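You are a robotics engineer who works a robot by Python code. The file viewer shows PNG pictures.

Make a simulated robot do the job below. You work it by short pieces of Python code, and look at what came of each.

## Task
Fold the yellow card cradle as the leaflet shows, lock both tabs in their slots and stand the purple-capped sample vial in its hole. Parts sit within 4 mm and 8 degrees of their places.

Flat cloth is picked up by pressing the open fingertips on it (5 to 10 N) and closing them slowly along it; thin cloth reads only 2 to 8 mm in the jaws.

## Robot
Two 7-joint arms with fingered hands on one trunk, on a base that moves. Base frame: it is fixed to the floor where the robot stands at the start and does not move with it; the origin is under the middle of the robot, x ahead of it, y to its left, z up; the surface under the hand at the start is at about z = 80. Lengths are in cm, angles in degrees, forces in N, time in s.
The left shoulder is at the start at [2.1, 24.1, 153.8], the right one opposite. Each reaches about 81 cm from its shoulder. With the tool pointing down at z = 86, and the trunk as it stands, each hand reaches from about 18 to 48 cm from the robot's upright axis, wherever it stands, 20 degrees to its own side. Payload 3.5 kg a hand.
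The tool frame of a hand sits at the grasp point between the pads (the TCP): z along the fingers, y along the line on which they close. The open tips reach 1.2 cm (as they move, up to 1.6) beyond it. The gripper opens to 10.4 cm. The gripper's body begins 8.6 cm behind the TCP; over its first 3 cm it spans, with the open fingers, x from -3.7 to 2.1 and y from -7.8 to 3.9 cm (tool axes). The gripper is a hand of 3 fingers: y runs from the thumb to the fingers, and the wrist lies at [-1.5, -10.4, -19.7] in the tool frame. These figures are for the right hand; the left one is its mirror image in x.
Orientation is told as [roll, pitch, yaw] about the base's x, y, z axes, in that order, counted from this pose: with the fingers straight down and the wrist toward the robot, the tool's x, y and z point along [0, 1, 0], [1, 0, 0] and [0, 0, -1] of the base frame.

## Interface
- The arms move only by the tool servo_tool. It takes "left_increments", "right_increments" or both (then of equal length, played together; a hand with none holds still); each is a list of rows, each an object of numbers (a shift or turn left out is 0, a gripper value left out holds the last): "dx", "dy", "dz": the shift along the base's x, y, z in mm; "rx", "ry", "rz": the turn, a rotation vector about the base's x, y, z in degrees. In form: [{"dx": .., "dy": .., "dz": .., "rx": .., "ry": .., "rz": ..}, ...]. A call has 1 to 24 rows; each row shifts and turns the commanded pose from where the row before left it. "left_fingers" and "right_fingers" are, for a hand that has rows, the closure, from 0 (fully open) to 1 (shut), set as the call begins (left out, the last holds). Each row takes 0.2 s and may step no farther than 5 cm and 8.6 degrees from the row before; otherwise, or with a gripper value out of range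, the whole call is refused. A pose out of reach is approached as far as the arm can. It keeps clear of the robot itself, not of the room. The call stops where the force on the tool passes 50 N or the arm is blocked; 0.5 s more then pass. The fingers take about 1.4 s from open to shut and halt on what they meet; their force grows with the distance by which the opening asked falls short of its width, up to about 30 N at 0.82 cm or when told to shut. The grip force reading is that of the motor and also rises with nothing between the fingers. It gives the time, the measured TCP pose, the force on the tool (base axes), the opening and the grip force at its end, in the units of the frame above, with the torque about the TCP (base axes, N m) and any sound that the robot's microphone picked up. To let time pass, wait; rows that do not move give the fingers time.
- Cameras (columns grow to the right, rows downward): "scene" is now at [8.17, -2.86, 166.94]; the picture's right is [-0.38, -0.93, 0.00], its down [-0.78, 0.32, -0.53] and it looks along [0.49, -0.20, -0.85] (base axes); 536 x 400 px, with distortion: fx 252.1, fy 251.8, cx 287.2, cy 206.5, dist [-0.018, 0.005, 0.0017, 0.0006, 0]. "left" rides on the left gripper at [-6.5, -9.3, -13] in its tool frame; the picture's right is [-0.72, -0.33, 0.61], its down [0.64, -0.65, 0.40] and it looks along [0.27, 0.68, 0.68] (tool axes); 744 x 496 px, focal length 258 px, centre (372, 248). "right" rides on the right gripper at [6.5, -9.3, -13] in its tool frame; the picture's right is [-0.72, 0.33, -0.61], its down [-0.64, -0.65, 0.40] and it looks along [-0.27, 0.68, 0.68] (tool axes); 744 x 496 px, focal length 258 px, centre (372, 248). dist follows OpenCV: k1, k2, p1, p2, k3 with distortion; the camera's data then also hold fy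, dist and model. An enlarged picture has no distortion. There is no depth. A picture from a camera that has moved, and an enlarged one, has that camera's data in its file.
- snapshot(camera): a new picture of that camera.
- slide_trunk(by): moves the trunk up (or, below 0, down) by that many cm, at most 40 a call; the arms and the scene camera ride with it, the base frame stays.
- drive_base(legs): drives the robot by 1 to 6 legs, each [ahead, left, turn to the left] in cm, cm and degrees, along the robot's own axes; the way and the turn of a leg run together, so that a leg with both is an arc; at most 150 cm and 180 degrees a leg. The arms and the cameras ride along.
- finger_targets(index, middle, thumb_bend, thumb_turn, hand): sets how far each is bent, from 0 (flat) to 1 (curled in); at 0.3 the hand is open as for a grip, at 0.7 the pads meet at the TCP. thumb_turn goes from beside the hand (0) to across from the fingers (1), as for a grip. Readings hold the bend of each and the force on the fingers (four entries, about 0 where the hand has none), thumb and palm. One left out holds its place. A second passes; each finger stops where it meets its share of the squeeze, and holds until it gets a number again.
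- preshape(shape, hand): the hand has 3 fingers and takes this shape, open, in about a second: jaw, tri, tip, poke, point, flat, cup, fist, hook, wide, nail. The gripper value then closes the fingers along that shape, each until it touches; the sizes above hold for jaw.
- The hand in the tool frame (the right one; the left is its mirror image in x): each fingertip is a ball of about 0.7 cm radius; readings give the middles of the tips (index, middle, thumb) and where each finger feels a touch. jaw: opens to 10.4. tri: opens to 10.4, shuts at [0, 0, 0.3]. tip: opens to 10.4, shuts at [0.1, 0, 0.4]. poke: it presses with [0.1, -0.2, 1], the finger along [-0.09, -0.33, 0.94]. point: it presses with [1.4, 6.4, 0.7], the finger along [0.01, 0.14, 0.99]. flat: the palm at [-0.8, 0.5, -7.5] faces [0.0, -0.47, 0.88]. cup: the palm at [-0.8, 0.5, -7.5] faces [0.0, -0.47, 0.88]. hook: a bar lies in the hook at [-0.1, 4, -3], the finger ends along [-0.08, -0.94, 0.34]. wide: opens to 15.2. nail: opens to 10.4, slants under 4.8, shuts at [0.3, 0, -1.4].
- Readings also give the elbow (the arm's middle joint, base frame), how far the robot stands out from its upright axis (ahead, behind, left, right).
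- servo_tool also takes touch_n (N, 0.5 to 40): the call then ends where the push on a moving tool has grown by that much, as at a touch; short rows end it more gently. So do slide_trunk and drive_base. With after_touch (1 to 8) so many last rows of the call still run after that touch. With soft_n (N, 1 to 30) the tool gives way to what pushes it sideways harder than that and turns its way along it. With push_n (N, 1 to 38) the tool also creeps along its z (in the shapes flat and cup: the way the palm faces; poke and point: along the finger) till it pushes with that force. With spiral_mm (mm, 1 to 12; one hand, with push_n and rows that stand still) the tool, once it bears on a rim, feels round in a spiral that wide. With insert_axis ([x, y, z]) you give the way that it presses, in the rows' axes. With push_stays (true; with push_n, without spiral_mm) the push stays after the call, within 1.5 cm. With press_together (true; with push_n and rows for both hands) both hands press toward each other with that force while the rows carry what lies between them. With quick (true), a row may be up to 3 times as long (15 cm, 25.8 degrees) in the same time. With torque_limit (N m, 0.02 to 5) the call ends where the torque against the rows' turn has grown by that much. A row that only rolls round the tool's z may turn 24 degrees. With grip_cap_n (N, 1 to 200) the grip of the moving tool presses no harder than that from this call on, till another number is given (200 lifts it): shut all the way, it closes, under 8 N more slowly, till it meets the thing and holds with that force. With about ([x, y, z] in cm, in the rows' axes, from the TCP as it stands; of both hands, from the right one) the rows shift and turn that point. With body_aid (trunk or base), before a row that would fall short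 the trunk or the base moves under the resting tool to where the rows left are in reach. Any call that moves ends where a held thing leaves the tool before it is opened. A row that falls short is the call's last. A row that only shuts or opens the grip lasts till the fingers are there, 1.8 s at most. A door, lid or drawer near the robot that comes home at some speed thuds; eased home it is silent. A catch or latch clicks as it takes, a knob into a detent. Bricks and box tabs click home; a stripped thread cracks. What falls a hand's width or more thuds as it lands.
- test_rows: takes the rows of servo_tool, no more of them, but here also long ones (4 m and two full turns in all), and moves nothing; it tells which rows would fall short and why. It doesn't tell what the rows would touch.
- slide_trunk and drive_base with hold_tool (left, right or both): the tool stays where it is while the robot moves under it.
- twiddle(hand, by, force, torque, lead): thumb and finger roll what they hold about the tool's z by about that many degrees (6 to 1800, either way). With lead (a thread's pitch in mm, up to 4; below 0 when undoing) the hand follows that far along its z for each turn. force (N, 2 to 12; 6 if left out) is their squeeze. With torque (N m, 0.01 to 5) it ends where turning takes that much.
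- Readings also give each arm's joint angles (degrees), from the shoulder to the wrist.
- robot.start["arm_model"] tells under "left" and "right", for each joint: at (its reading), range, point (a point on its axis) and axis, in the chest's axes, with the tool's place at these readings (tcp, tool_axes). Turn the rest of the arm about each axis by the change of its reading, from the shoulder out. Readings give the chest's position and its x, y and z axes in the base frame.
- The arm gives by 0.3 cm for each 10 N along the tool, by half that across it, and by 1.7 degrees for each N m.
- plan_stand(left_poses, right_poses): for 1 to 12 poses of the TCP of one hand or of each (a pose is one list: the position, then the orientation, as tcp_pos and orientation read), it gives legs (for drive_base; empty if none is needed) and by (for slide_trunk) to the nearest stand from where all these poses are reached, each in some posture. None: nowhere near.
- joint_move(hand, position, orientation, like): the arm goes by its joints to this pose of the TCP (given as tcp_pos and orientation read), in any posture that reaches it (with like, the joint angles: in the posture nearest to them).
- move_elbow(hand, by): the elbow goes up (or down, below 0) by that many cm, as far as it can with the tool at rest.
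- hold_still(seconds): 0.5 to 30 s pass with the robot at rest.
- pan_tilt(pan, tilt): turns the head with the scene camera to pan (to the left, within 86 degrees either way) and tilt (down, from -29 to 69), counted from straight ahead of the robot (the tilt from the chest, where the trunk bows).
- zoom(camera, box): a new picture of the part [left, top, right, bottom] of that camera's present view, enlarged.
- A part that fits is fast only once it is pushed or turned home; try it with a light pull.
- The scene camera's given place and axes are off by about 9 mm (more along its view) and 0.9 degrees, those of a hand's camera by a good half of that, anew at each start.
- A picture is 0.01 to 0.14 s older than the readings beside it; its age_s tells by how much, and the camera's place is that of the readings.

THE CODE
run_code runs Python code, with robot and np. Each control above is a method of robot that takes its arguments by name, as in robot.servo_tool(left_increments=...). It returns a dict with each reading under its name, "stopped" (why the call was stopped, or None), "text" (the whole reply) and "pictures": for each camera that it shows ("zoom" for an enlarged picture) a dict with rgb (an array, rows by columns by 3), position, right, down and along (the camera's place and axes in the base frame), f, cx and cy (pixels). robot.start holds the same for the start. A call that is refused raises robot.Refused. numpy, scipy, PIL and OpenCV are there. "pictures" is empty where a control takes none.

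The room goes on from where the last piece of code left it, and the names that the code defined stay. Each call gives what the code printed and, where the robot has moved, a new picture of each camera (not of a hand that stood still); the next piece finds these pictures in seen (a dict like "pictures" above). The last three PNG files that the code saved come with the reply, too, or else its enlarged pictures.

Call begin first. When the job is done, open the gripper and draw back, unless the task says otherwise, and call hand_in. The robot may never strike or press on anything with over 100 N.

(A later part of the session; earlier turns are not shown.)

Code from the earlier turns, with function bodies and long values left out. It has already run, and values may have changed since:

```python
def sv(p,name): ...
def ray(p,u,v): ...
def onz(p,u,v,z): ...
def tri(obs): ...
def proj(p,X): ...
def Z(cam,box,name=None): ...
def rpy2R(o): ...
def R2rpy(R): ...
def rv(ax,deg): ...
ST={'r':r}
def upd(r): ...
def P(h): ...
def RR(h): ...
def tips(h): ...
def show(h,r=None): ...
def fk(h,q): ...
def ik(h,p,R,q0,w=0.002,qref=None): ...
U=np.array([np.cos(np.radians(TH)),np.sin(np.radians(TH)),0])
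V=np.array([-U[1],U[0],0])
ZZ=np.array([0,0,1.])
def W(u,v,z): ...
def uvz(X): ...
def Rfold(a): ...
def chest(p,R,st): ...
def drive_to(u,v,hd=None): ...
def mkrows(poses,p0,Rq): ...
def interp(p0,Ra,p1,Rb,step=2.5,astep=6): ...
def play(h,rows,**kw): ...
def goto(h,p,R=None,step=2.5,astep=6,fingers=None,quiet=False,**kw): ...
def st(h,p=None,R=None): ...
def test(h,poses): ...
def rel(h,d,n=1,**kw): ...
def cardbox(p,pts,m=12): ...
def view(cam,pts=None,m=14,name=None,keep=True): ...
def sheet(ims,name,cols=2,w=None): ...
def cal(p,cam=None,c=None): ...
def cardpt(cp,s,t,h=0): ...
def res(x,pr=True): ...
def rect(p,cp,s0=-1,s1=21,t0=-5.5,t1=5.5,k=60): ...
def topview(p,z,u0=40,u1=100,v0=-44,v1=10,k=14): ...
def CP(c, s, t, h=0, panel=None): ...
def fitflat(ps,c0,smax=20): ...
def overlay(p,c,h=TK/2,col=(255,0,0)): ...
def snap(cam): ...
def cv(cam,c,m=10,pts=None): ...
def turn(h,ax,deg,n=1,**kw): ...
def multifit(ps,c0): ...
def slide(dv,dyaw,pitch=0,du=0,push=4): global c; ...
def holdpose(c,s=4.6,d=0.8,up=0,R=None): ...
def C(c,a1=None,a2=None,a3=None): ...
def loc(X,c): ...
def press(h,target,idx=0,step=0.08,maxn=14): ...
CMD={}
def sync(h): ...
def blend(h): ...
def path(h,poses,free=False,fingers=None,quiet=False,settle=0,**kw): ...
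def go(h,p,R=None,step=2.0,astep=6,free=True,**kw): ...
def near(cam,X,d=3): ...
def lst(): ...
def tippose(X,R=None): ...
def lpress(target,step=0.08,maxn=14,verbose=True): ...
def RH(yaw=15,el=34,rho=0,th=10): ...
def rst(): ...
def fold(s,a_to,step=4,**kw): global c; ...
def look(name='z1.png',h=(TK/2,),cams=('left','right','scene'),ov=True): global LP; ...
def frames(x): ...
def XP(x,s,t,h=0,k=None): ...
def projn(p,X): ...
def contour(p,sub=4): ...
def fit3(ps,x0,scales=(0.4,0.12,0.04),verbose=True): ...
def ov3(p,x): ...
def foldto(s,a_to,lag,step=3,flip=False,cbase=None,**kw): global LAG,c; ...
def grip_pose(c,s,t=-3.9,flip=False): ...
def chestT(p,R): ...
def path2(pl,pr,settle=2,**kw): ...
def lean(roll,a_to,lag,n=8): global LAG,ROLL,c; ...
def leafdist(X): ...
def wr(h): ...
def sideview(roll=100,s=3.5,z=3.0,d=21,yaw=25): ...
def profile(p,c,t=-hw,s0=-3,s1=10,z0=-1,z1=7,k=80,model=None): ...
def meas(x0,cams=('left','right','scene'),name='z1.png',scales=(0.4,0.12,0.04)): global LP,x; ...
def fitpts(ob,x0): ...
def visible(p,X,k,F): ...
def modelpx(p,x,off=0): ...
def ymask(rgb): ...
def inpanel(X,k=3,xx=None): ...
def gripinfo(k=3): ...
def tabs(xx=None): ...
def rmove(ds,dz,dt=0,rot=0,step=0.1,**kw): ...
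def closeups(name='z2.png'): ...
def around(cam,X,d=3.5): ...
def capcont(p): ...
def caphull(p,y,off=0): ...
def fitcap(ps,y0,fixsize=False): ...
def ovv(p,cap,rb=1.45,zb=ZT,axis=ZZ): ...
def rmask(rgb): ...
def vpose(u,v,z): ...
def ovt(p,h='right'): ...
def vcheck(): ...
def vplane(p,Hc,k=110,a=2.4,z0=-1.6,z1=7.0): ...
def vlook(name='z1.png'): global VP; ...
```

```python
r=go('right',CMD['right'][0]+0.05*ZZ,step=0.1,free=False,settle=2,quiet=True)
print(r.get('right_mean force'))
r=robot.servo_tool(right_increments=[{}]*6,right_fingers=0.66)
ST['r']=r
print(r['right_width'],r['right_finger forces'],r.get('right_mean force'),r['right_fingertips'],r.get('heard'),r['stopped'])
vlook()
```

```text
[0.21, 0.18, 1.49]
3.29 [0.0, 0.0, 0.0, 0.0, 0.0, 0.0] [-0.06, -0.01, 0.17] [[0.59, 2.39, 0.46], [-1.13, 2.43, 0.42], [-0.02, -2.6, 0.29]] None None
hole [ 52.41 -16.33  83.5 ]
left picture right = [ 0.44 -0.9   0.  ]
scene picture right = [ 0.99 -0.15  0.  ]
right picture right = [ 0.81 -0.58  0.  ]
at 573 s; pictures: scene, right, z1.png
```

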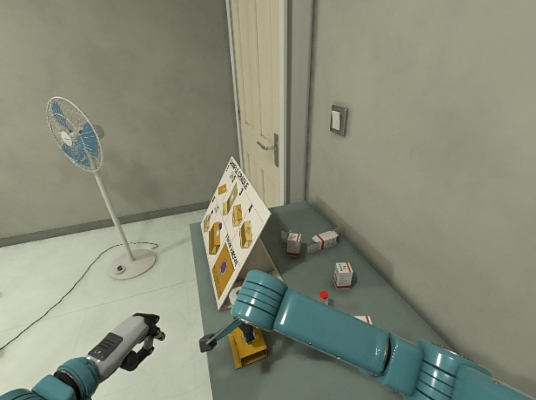

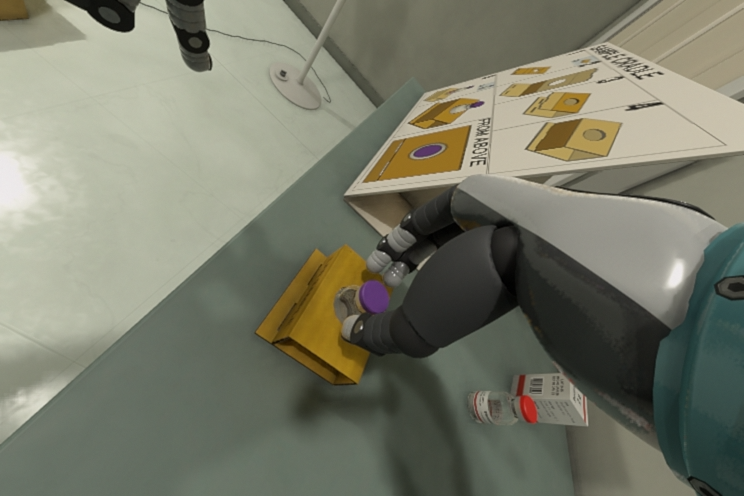

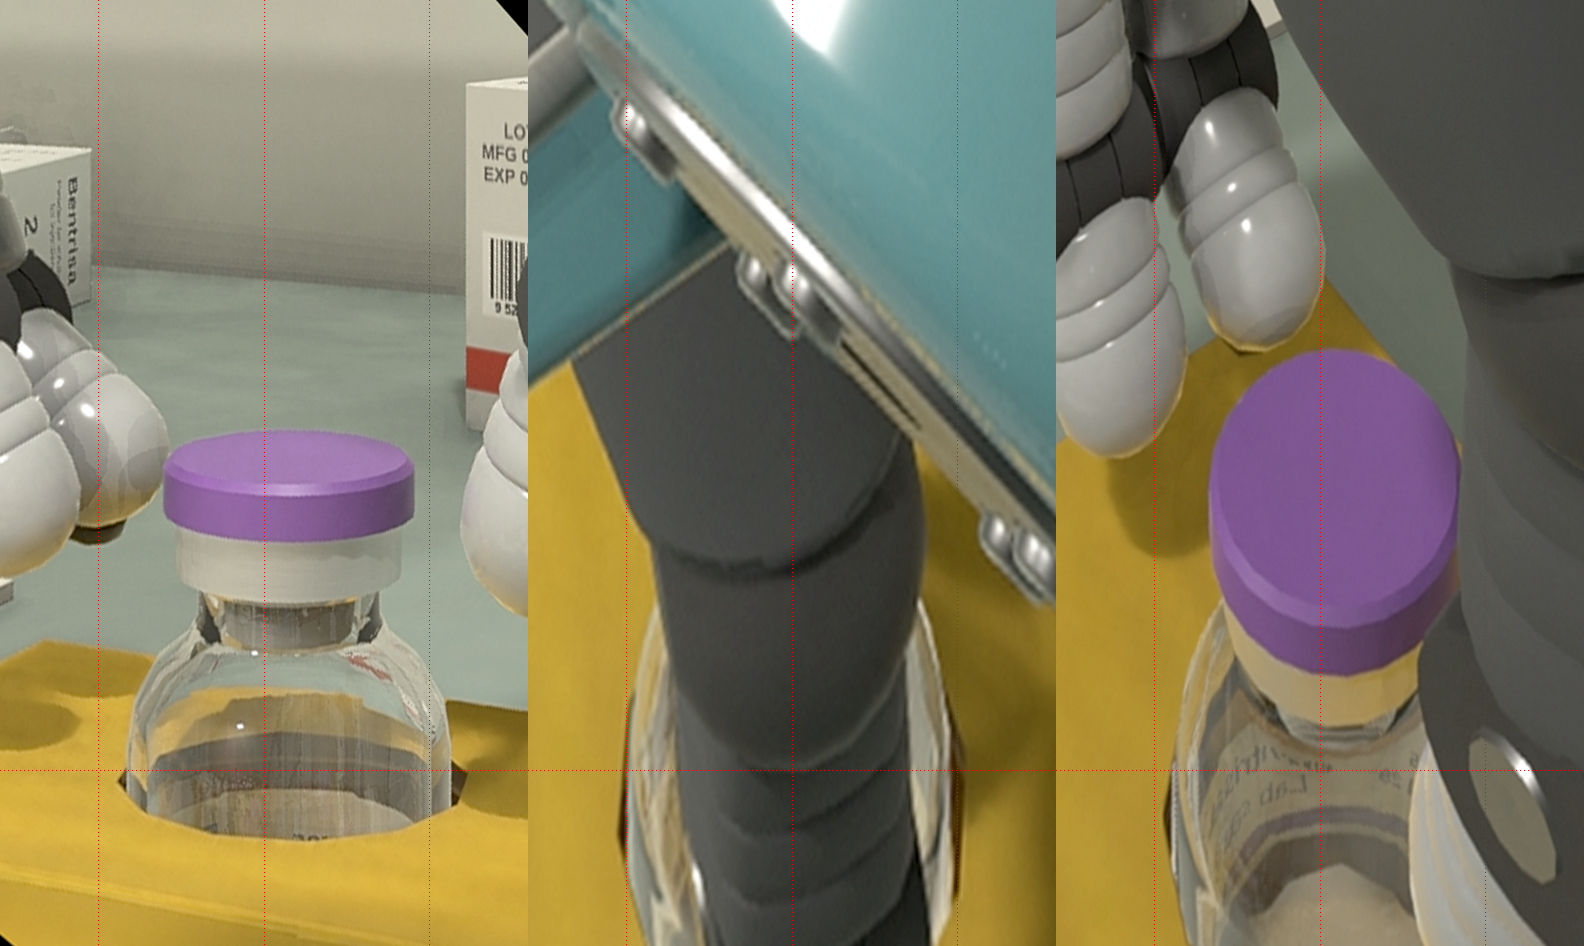

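```python
r=go('right',CMD['right'][0]+3*ZZ,step=0.6,free=False,settle=2,quiet=True)
print(np.round(uvz(P('right')),2),r.get('right_mean force'),r['stopped'],r['right_finger forces'])
r=go('right',CMD['right'][0]+4*ZZ-2*V,step=1.0,settle=2,quiet=True)
print(np.round(uvz(P('right')),2),r.get('right_mean force'),r['stopped'],np.round(uvz(np.array(r['right_elbow'])),1))
r=go('right',CMD['right'][0]-8*V-2*U,step=1.0,settle=2,quiet=True)
print(np.round(uvz(P('right')),2),r.get('right_mean force'),r['stopped'],np.round(uvz(np.array(r['right_elbow'])),1),r['right_joint angles'])
vlook()
```

```text
[ 52.12 -16.17  89.22] [0.41, -0.32, -0.21] None [0.0, 0.0, 0.1, 0.0, 0.1, 0.1]
[ 52.24 -18.14  93.26] [-0.11, 0.1, 0.1] None [ 74.2 -41.2 100.1]
[ 50.07 -26.3   93.19] [0.05, -0.31, -0.34] None [ 74.  -43.1  97.9] [48.5, 12.7, -58.1, 125.6, 13.8, -114.0, 58.3]
hole [ 52.41 -16.33  83.5 ]
left picture right = [ 0.44 -0.9   0.  ]
scene picture right = [ 0.99 -0.15  0.  ]
right picture right = [ 0.91 -0.42  0.  ]
at 578 s; pictures: scene, right, z1.png
```

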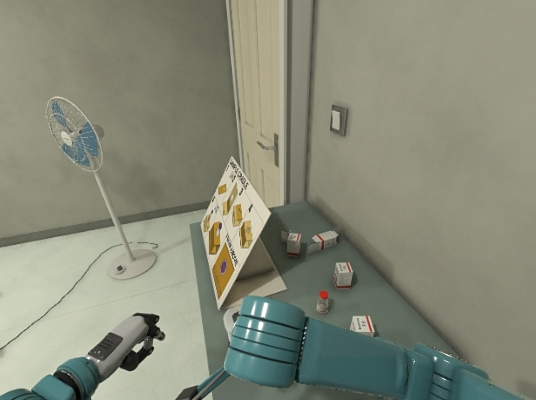

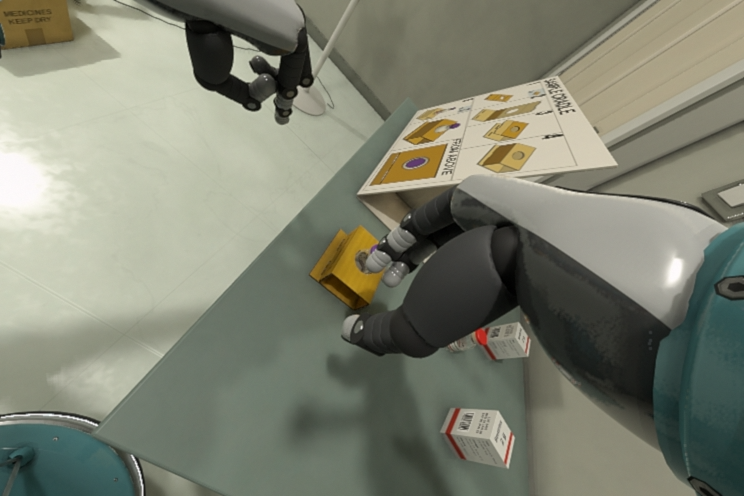

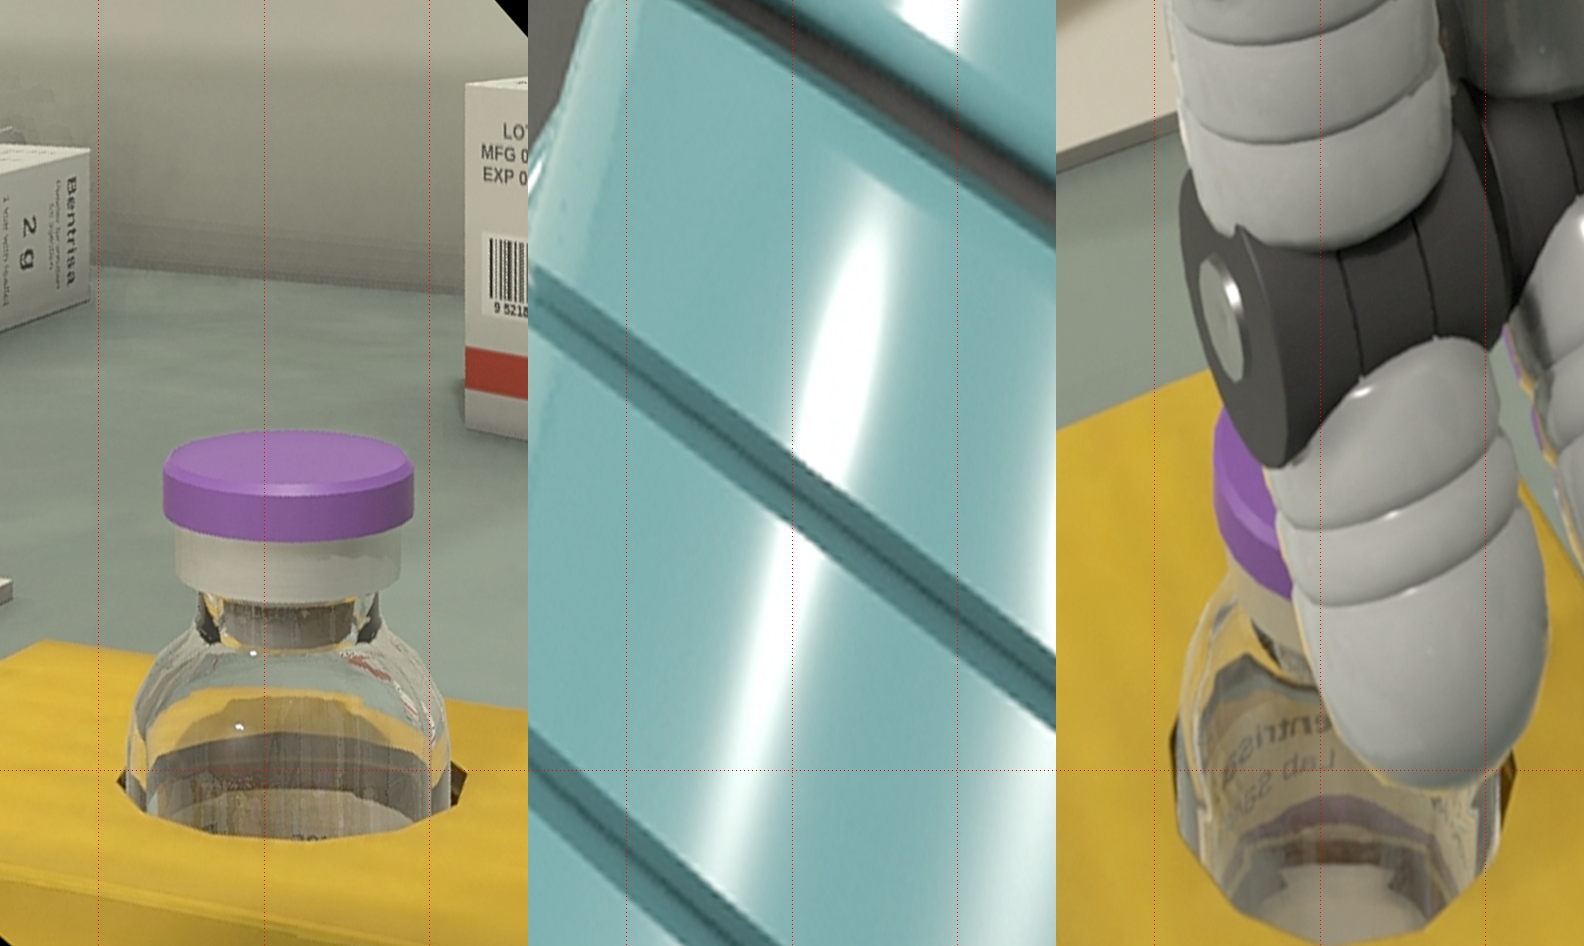

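```python
r=go('right',CMD['right'][0]+4*U+1*ZZ,step=1.0,settle=6,quiet=True,fingers=0.0)
print(np.round(uvz(P('right')),2),r.get('right_mean force'),r['stopped'],r['right_width'],np.round(uvz(np.array(r['right_elbow'])),1))
from PIL import Image
ims=[]
for cam,X,d in [('left',W(51,-16.3,82.5),8),('right',W(51,-16.3,82.5),8)]:
    z=around(cam,X,d)
    print(type(z))
    ims.append(z)
try:
    sheet(ims,'fin1.png',cols=2)
except Exception as e:
    print(e)
```

```text
[ 54.11 -26.49  94.31] [-0.31, 0.21, -0.03] None 10.15 [ 77.  -44.1  98.1]
<class 'dict'>
<class 'dict'>
at 580 s; pictures: scene, right, fin1.png
```

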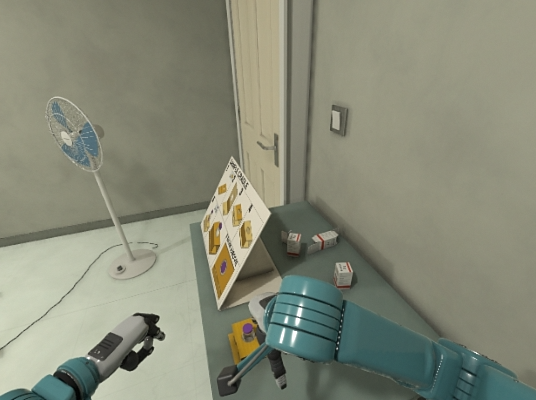

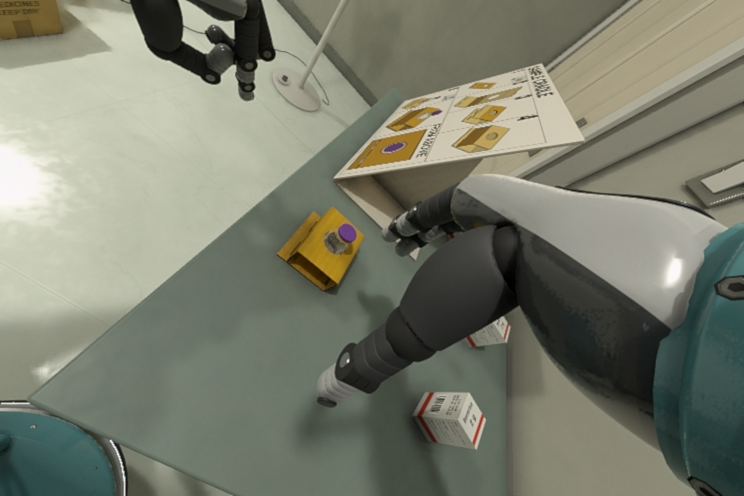

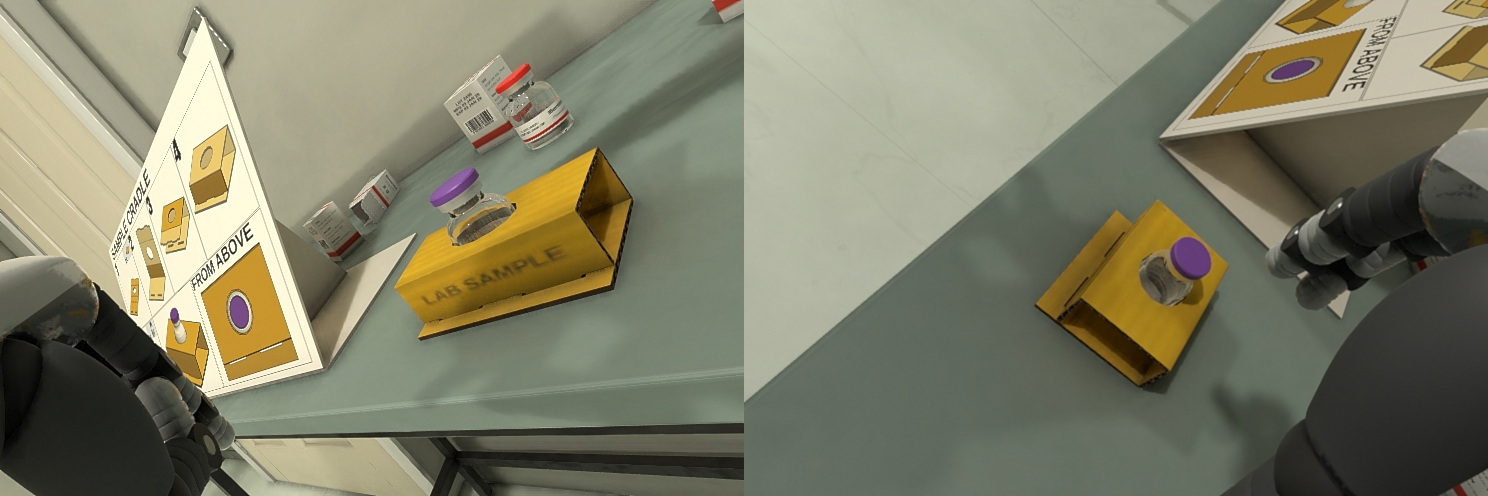

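```python
try:
    xx=meas(np.r_[48.35,-16.45,0.5,0,0,0],cams=('left','right'),name='m.png',scales=(0.15,0.04))
    print(xx)
except Exception as e:
    import traceback; traceback.print_exc()
ims=[around('left',W(49.6,-18.3,80.5),2.0),around('left',W(49.6,-14.5,80.5),2.0),around('right',W(51.5,-17.5,82),4.0),around('left',W(51.5,-16.5,83),5.0)]
sheet(ims,'fin2.png',cols=2)
```

```text
fit3 u,v,yaw [ 48.51 -16.46   1.33] angles [   4.7   -4.5 1393.4] dz,roll,pitch [-0.03  0.6   0.7 ] inl [0.46, 0.29]
[  48.51  -16.46    1.33    4.69   -4.46 1393.39   -0.03    0.6     0.7 ]
at 580 s; pictures: m.png, fin2.png
```

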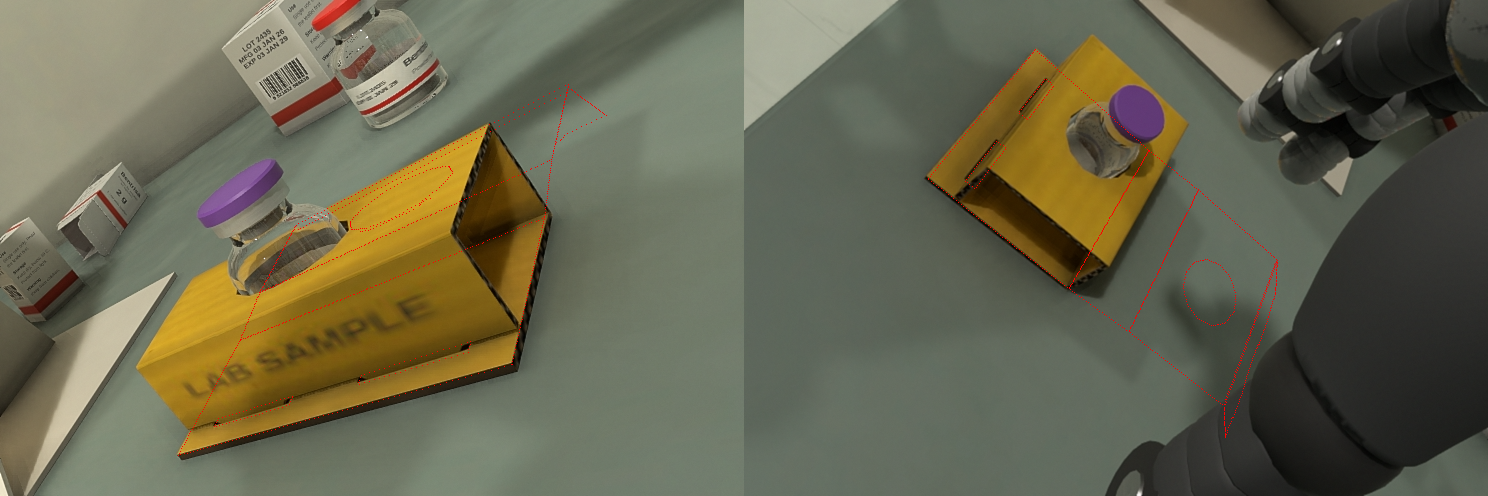

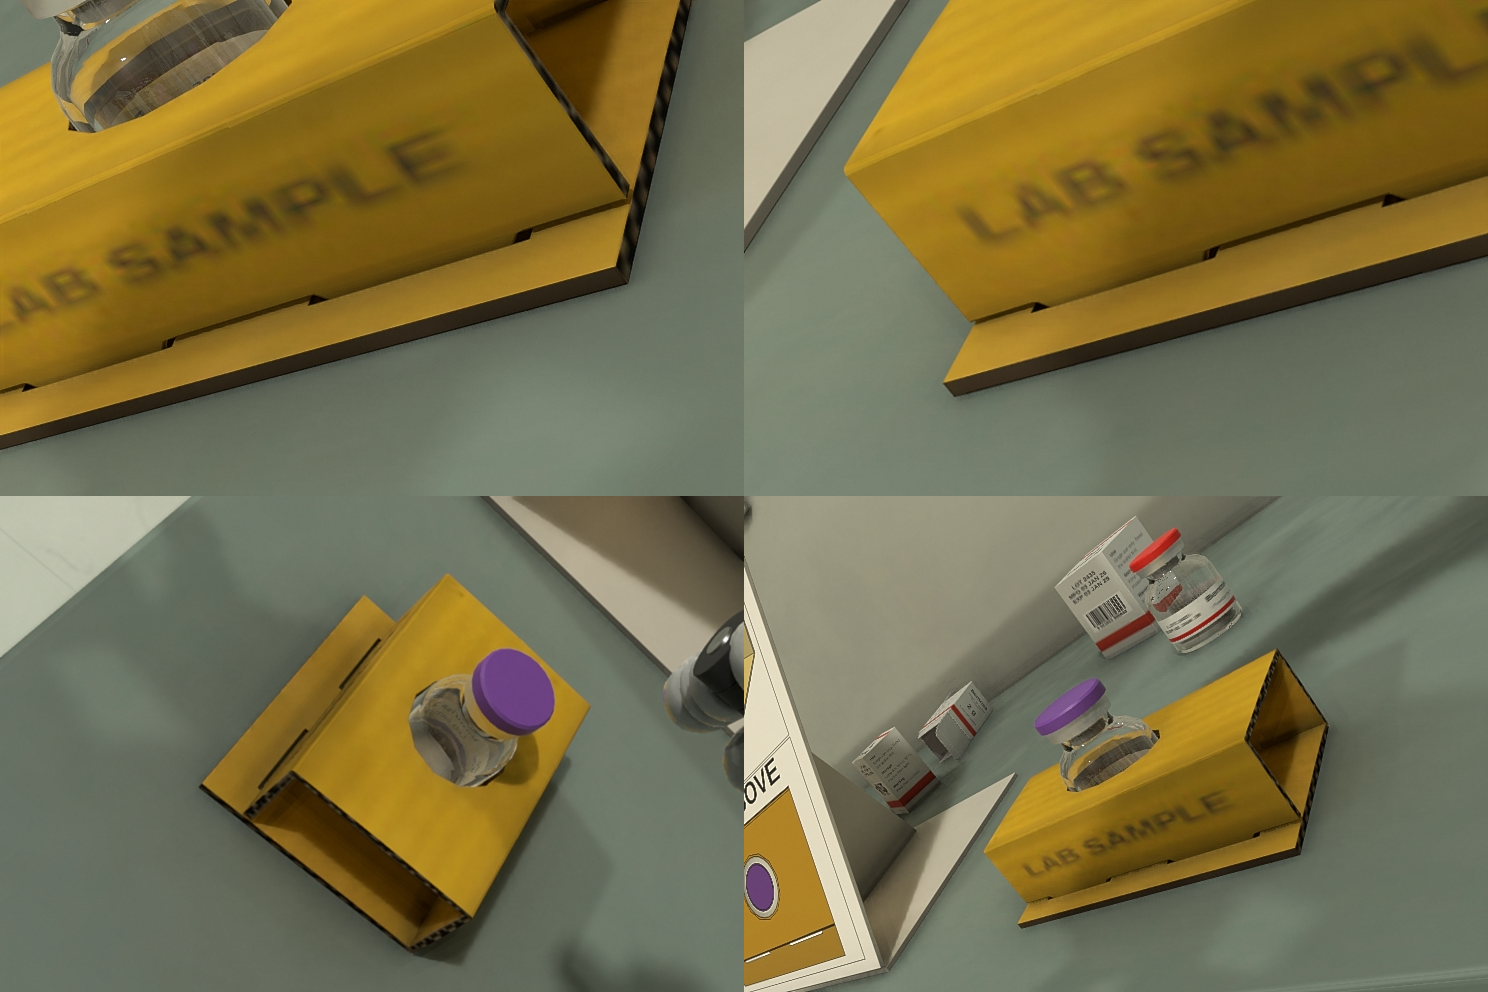

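```python
xx=meas(np.r_[48.4,-16.45,1.0,90,90,90,0,0,0],cams=('left','right'),name='m.png',scales=(0.15,0.04))
print(xx)
s0=robot.start['pictures']['scene']['rgb']
Image.fromarray(s0).resize((1608,1200),Image.LANCZOS).save('start.png')
```

```text
fit3 u,v,yaw [ 48.46 -16.57   0.53] angles [90.9 89.6 90.2] dz,roll,pitch [-0.01  0.14 -0.86] inl [0.75, 0.71]
[ 48.46 -16.57   0.53  90.87  89.57  90.17  -0.01   0.14  -0.86]
at 580 s; pictures: m.png, start.png
```

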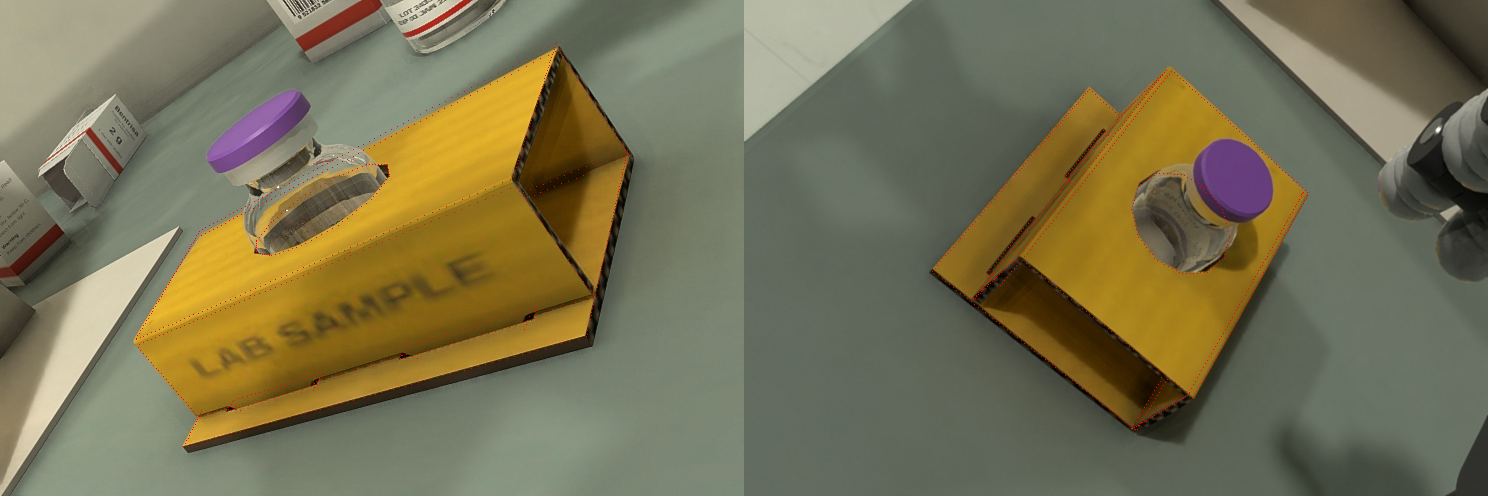

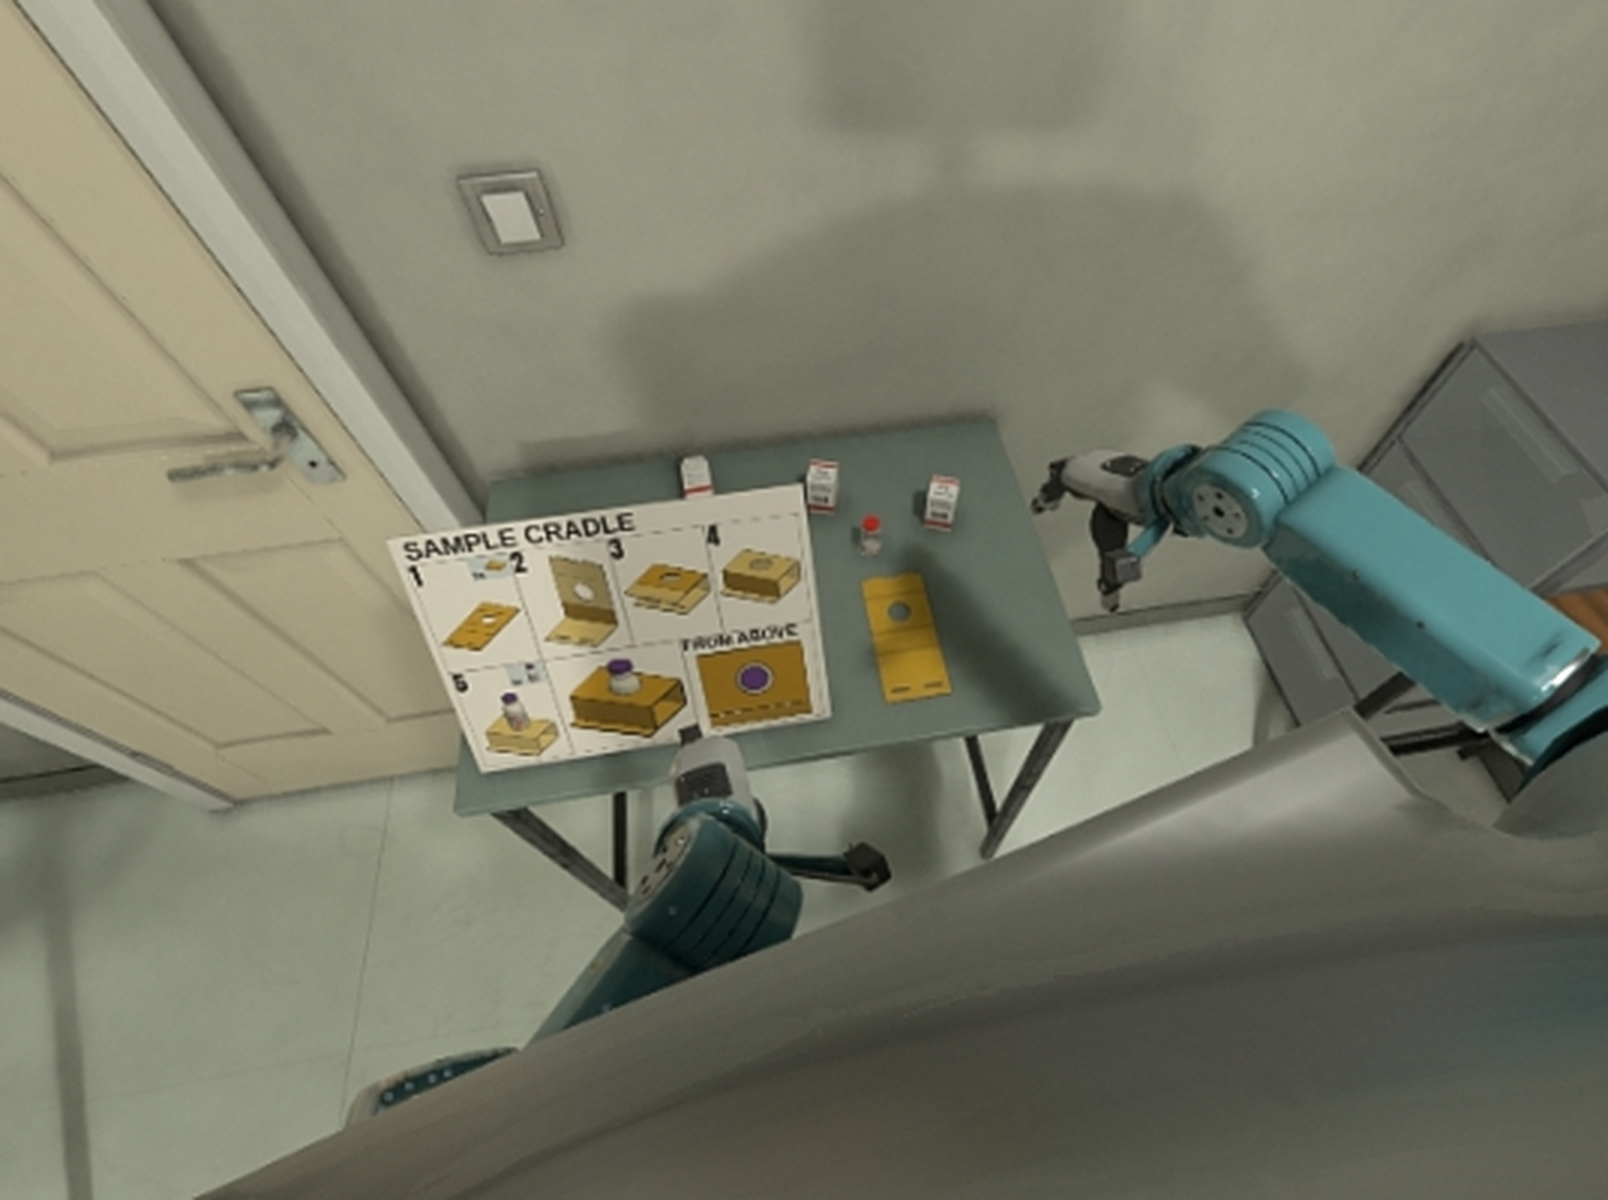

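```python
import os,glob,time
print(sorted([(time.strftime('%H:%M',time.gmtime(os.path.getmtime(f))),f) for f in glob.glob('*.png')]))
z=robot.zoom(camera='scene',box=[260,205,380,295])
zz=z['pictures']['zoom']
print(zz['rgb'].shape,zz['position'],zz['f'],zz['cx'],zz['cy'])
Image.fromarray(zz['rgb']).resize((zz['rgb'].shape[1]*2,zz['rgb'].shape[0]*2),Image.LANCZOS).save('now.png')
Image.fromarray(s0[135:195,215:335]).resize((1440,720),Image.BICUBIC).save('start2.png')
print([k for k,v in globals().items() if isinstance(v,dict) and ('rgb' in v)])
```

```text
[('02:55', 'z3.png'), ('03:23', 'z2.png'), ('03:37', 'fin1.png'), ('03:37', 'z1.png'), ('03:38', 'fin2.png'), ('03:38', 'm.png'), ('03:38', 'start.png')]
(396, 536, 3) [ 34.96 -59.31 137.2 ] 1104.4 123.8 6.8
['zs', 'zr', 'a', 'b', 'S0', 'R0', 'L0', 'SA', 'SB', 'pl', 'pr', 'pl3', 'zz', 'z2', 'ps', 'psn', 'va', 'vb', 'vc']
at 580 s; pictures: now.png, start2.png
```

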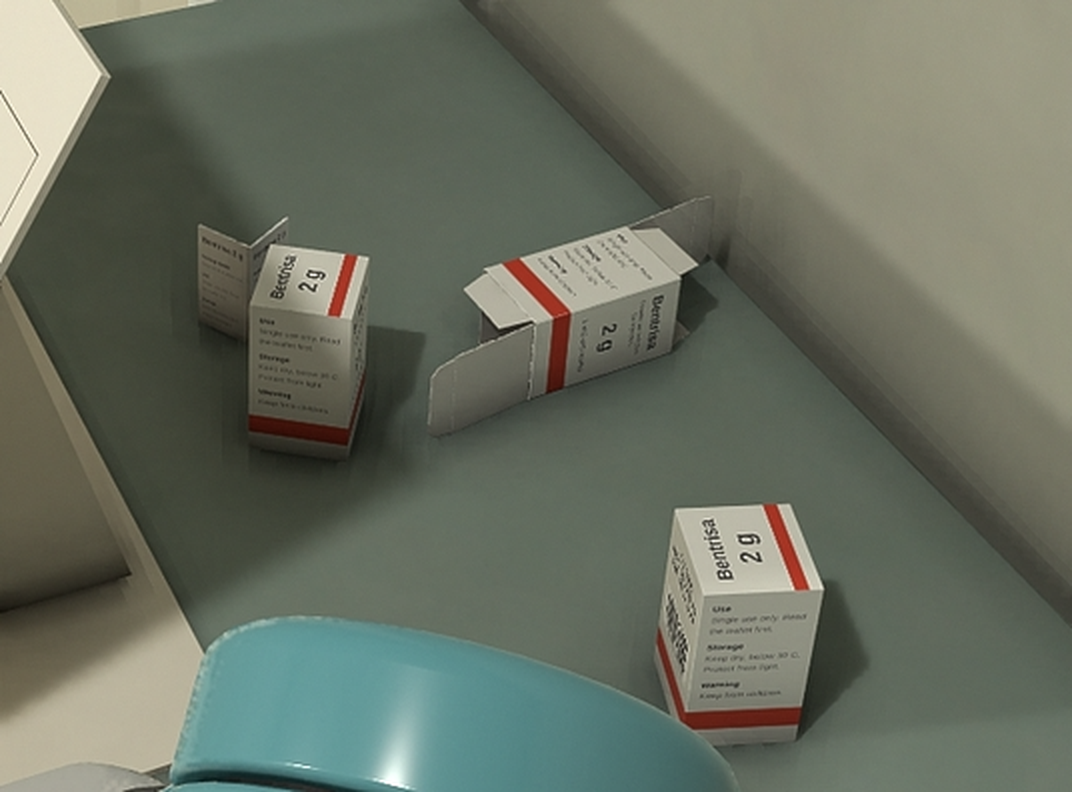

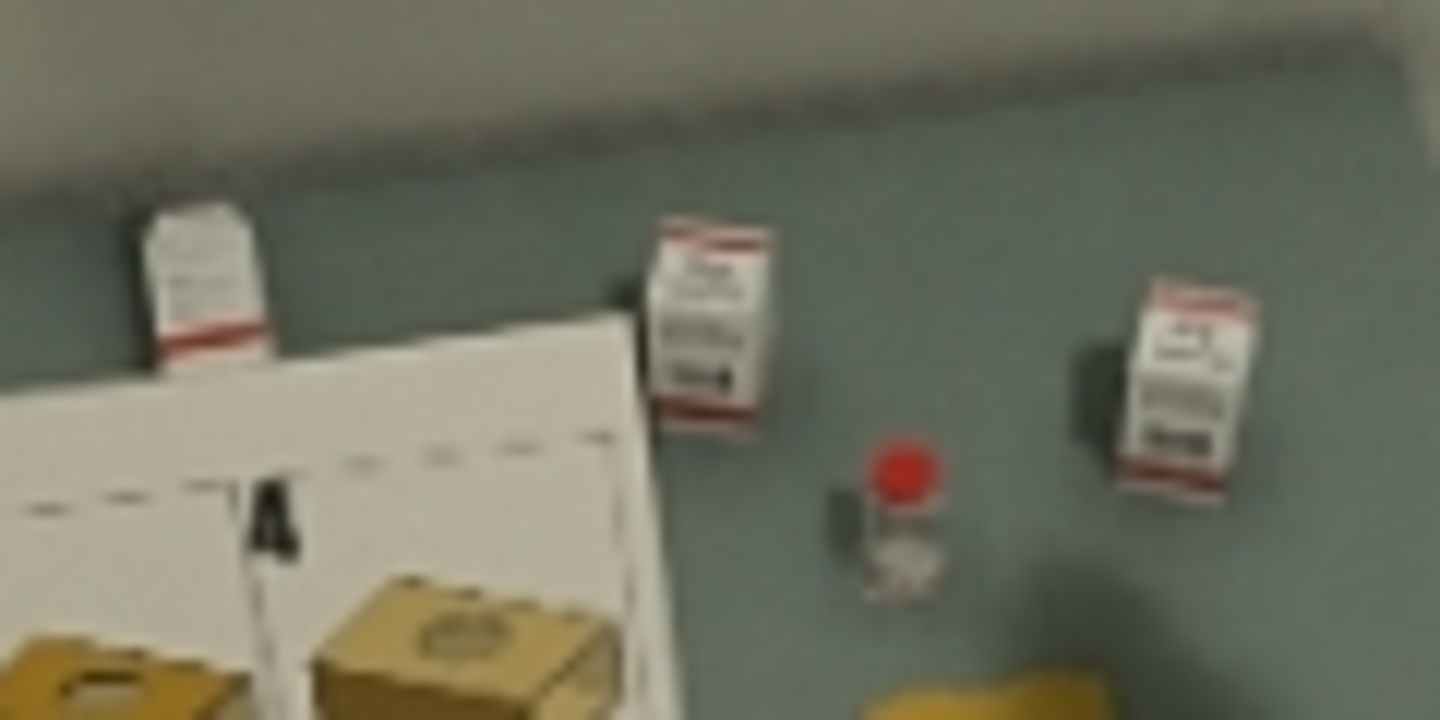

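```python
r=robot.slide_trunk(by=18); ST['r']=r
print(r['stopped'],np.round(uvz(np.array(r['right_tcp_pos'])),1),np.round(uvz(np.array(r['left_tcp_pos'])),1),r.get('heard'))
sync('left');sync('right')
r=go('left',CMD['left'][0]-5*U-3*V,step=1.5,settle=1,quiet=True)
print(r['stopped'],np.round(uvz(P('left')),1))
r=robot.preshape(shape='jaw',hand='left'); ST['r']=r
print(r['stopped'],r['left_width'],r['right_width'])
r=robot.pan_tilt(pan=-5,tilt=45); ST['r']=r
r=robot.hold_still(seconds=5); ST['r']=r
print(r.get('heard'),r['left_mean force'],r['right_mean force'],r['left_width'],r['right_width'])
ims=[around('left',W(51.5,-16.5,82.5),7),around('right',W(51.5,-16.5,82.5),7)]
sheet(ims,'fin3.png',cols=2)
```

```text
None [ 54.1 -26.3 112.1] [ 35.1 -11.9 104.9] None
None [ 30.1 -14.8 105. ]
None 9.48 10.15
None [-0.07, -0.02, -0.01] [0.02, -0.01, 0.05] 9.86 10.15
at 592 s; pictures: scene, right, left, fin3.png
```

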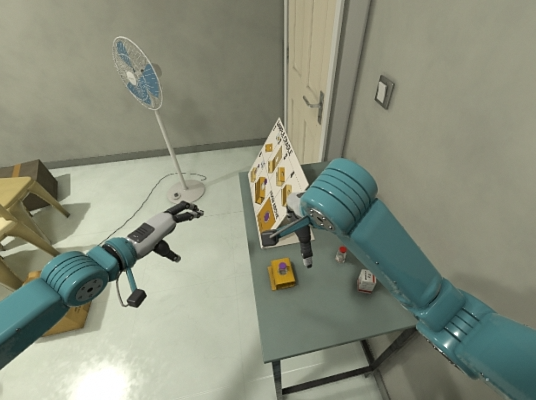

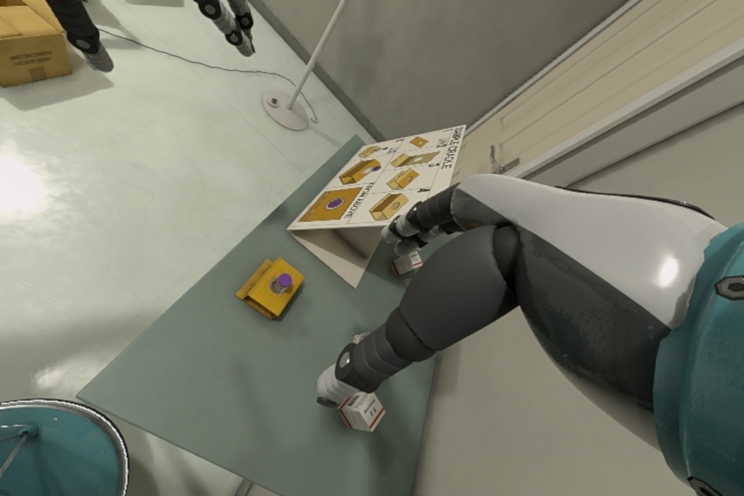

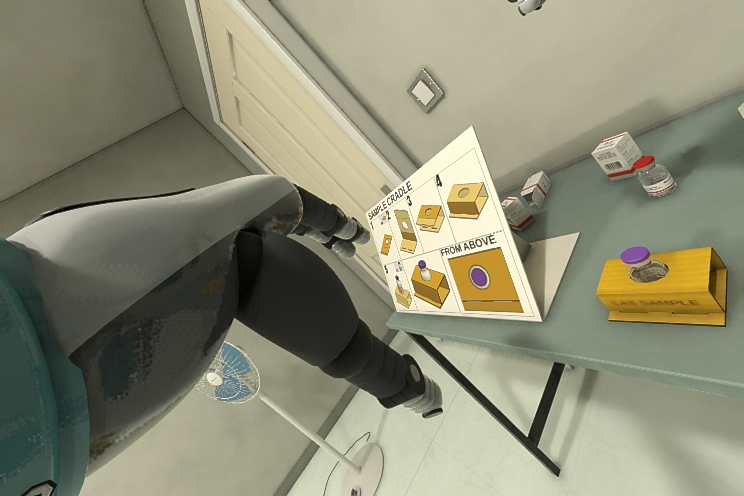

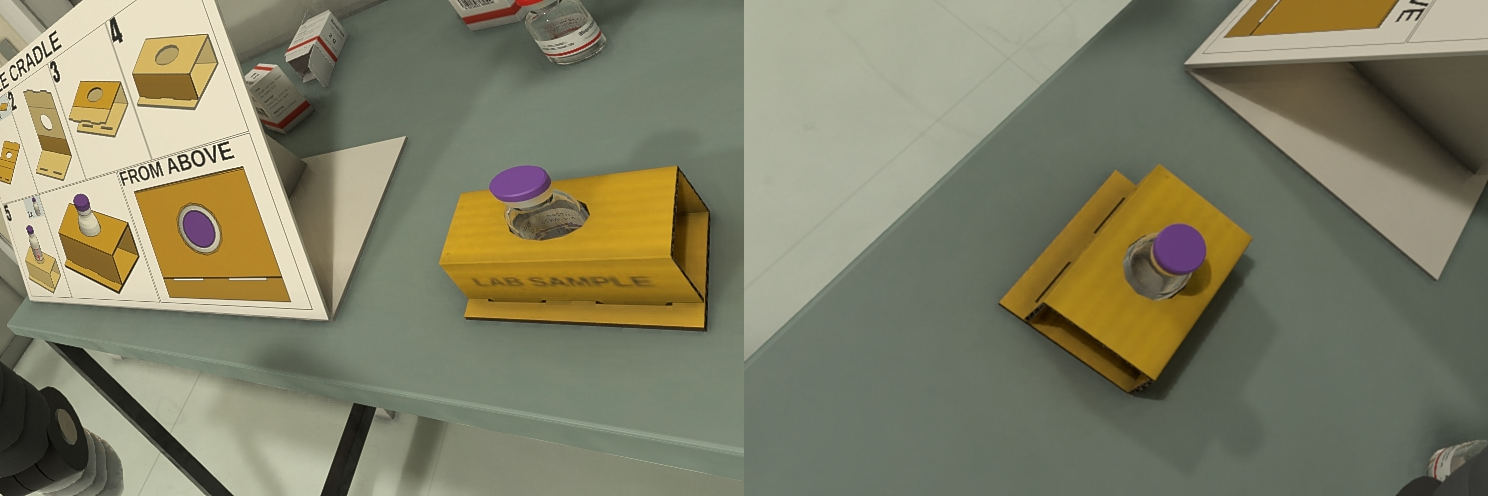

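Request:
hand_in()

```text
Handed in.
```

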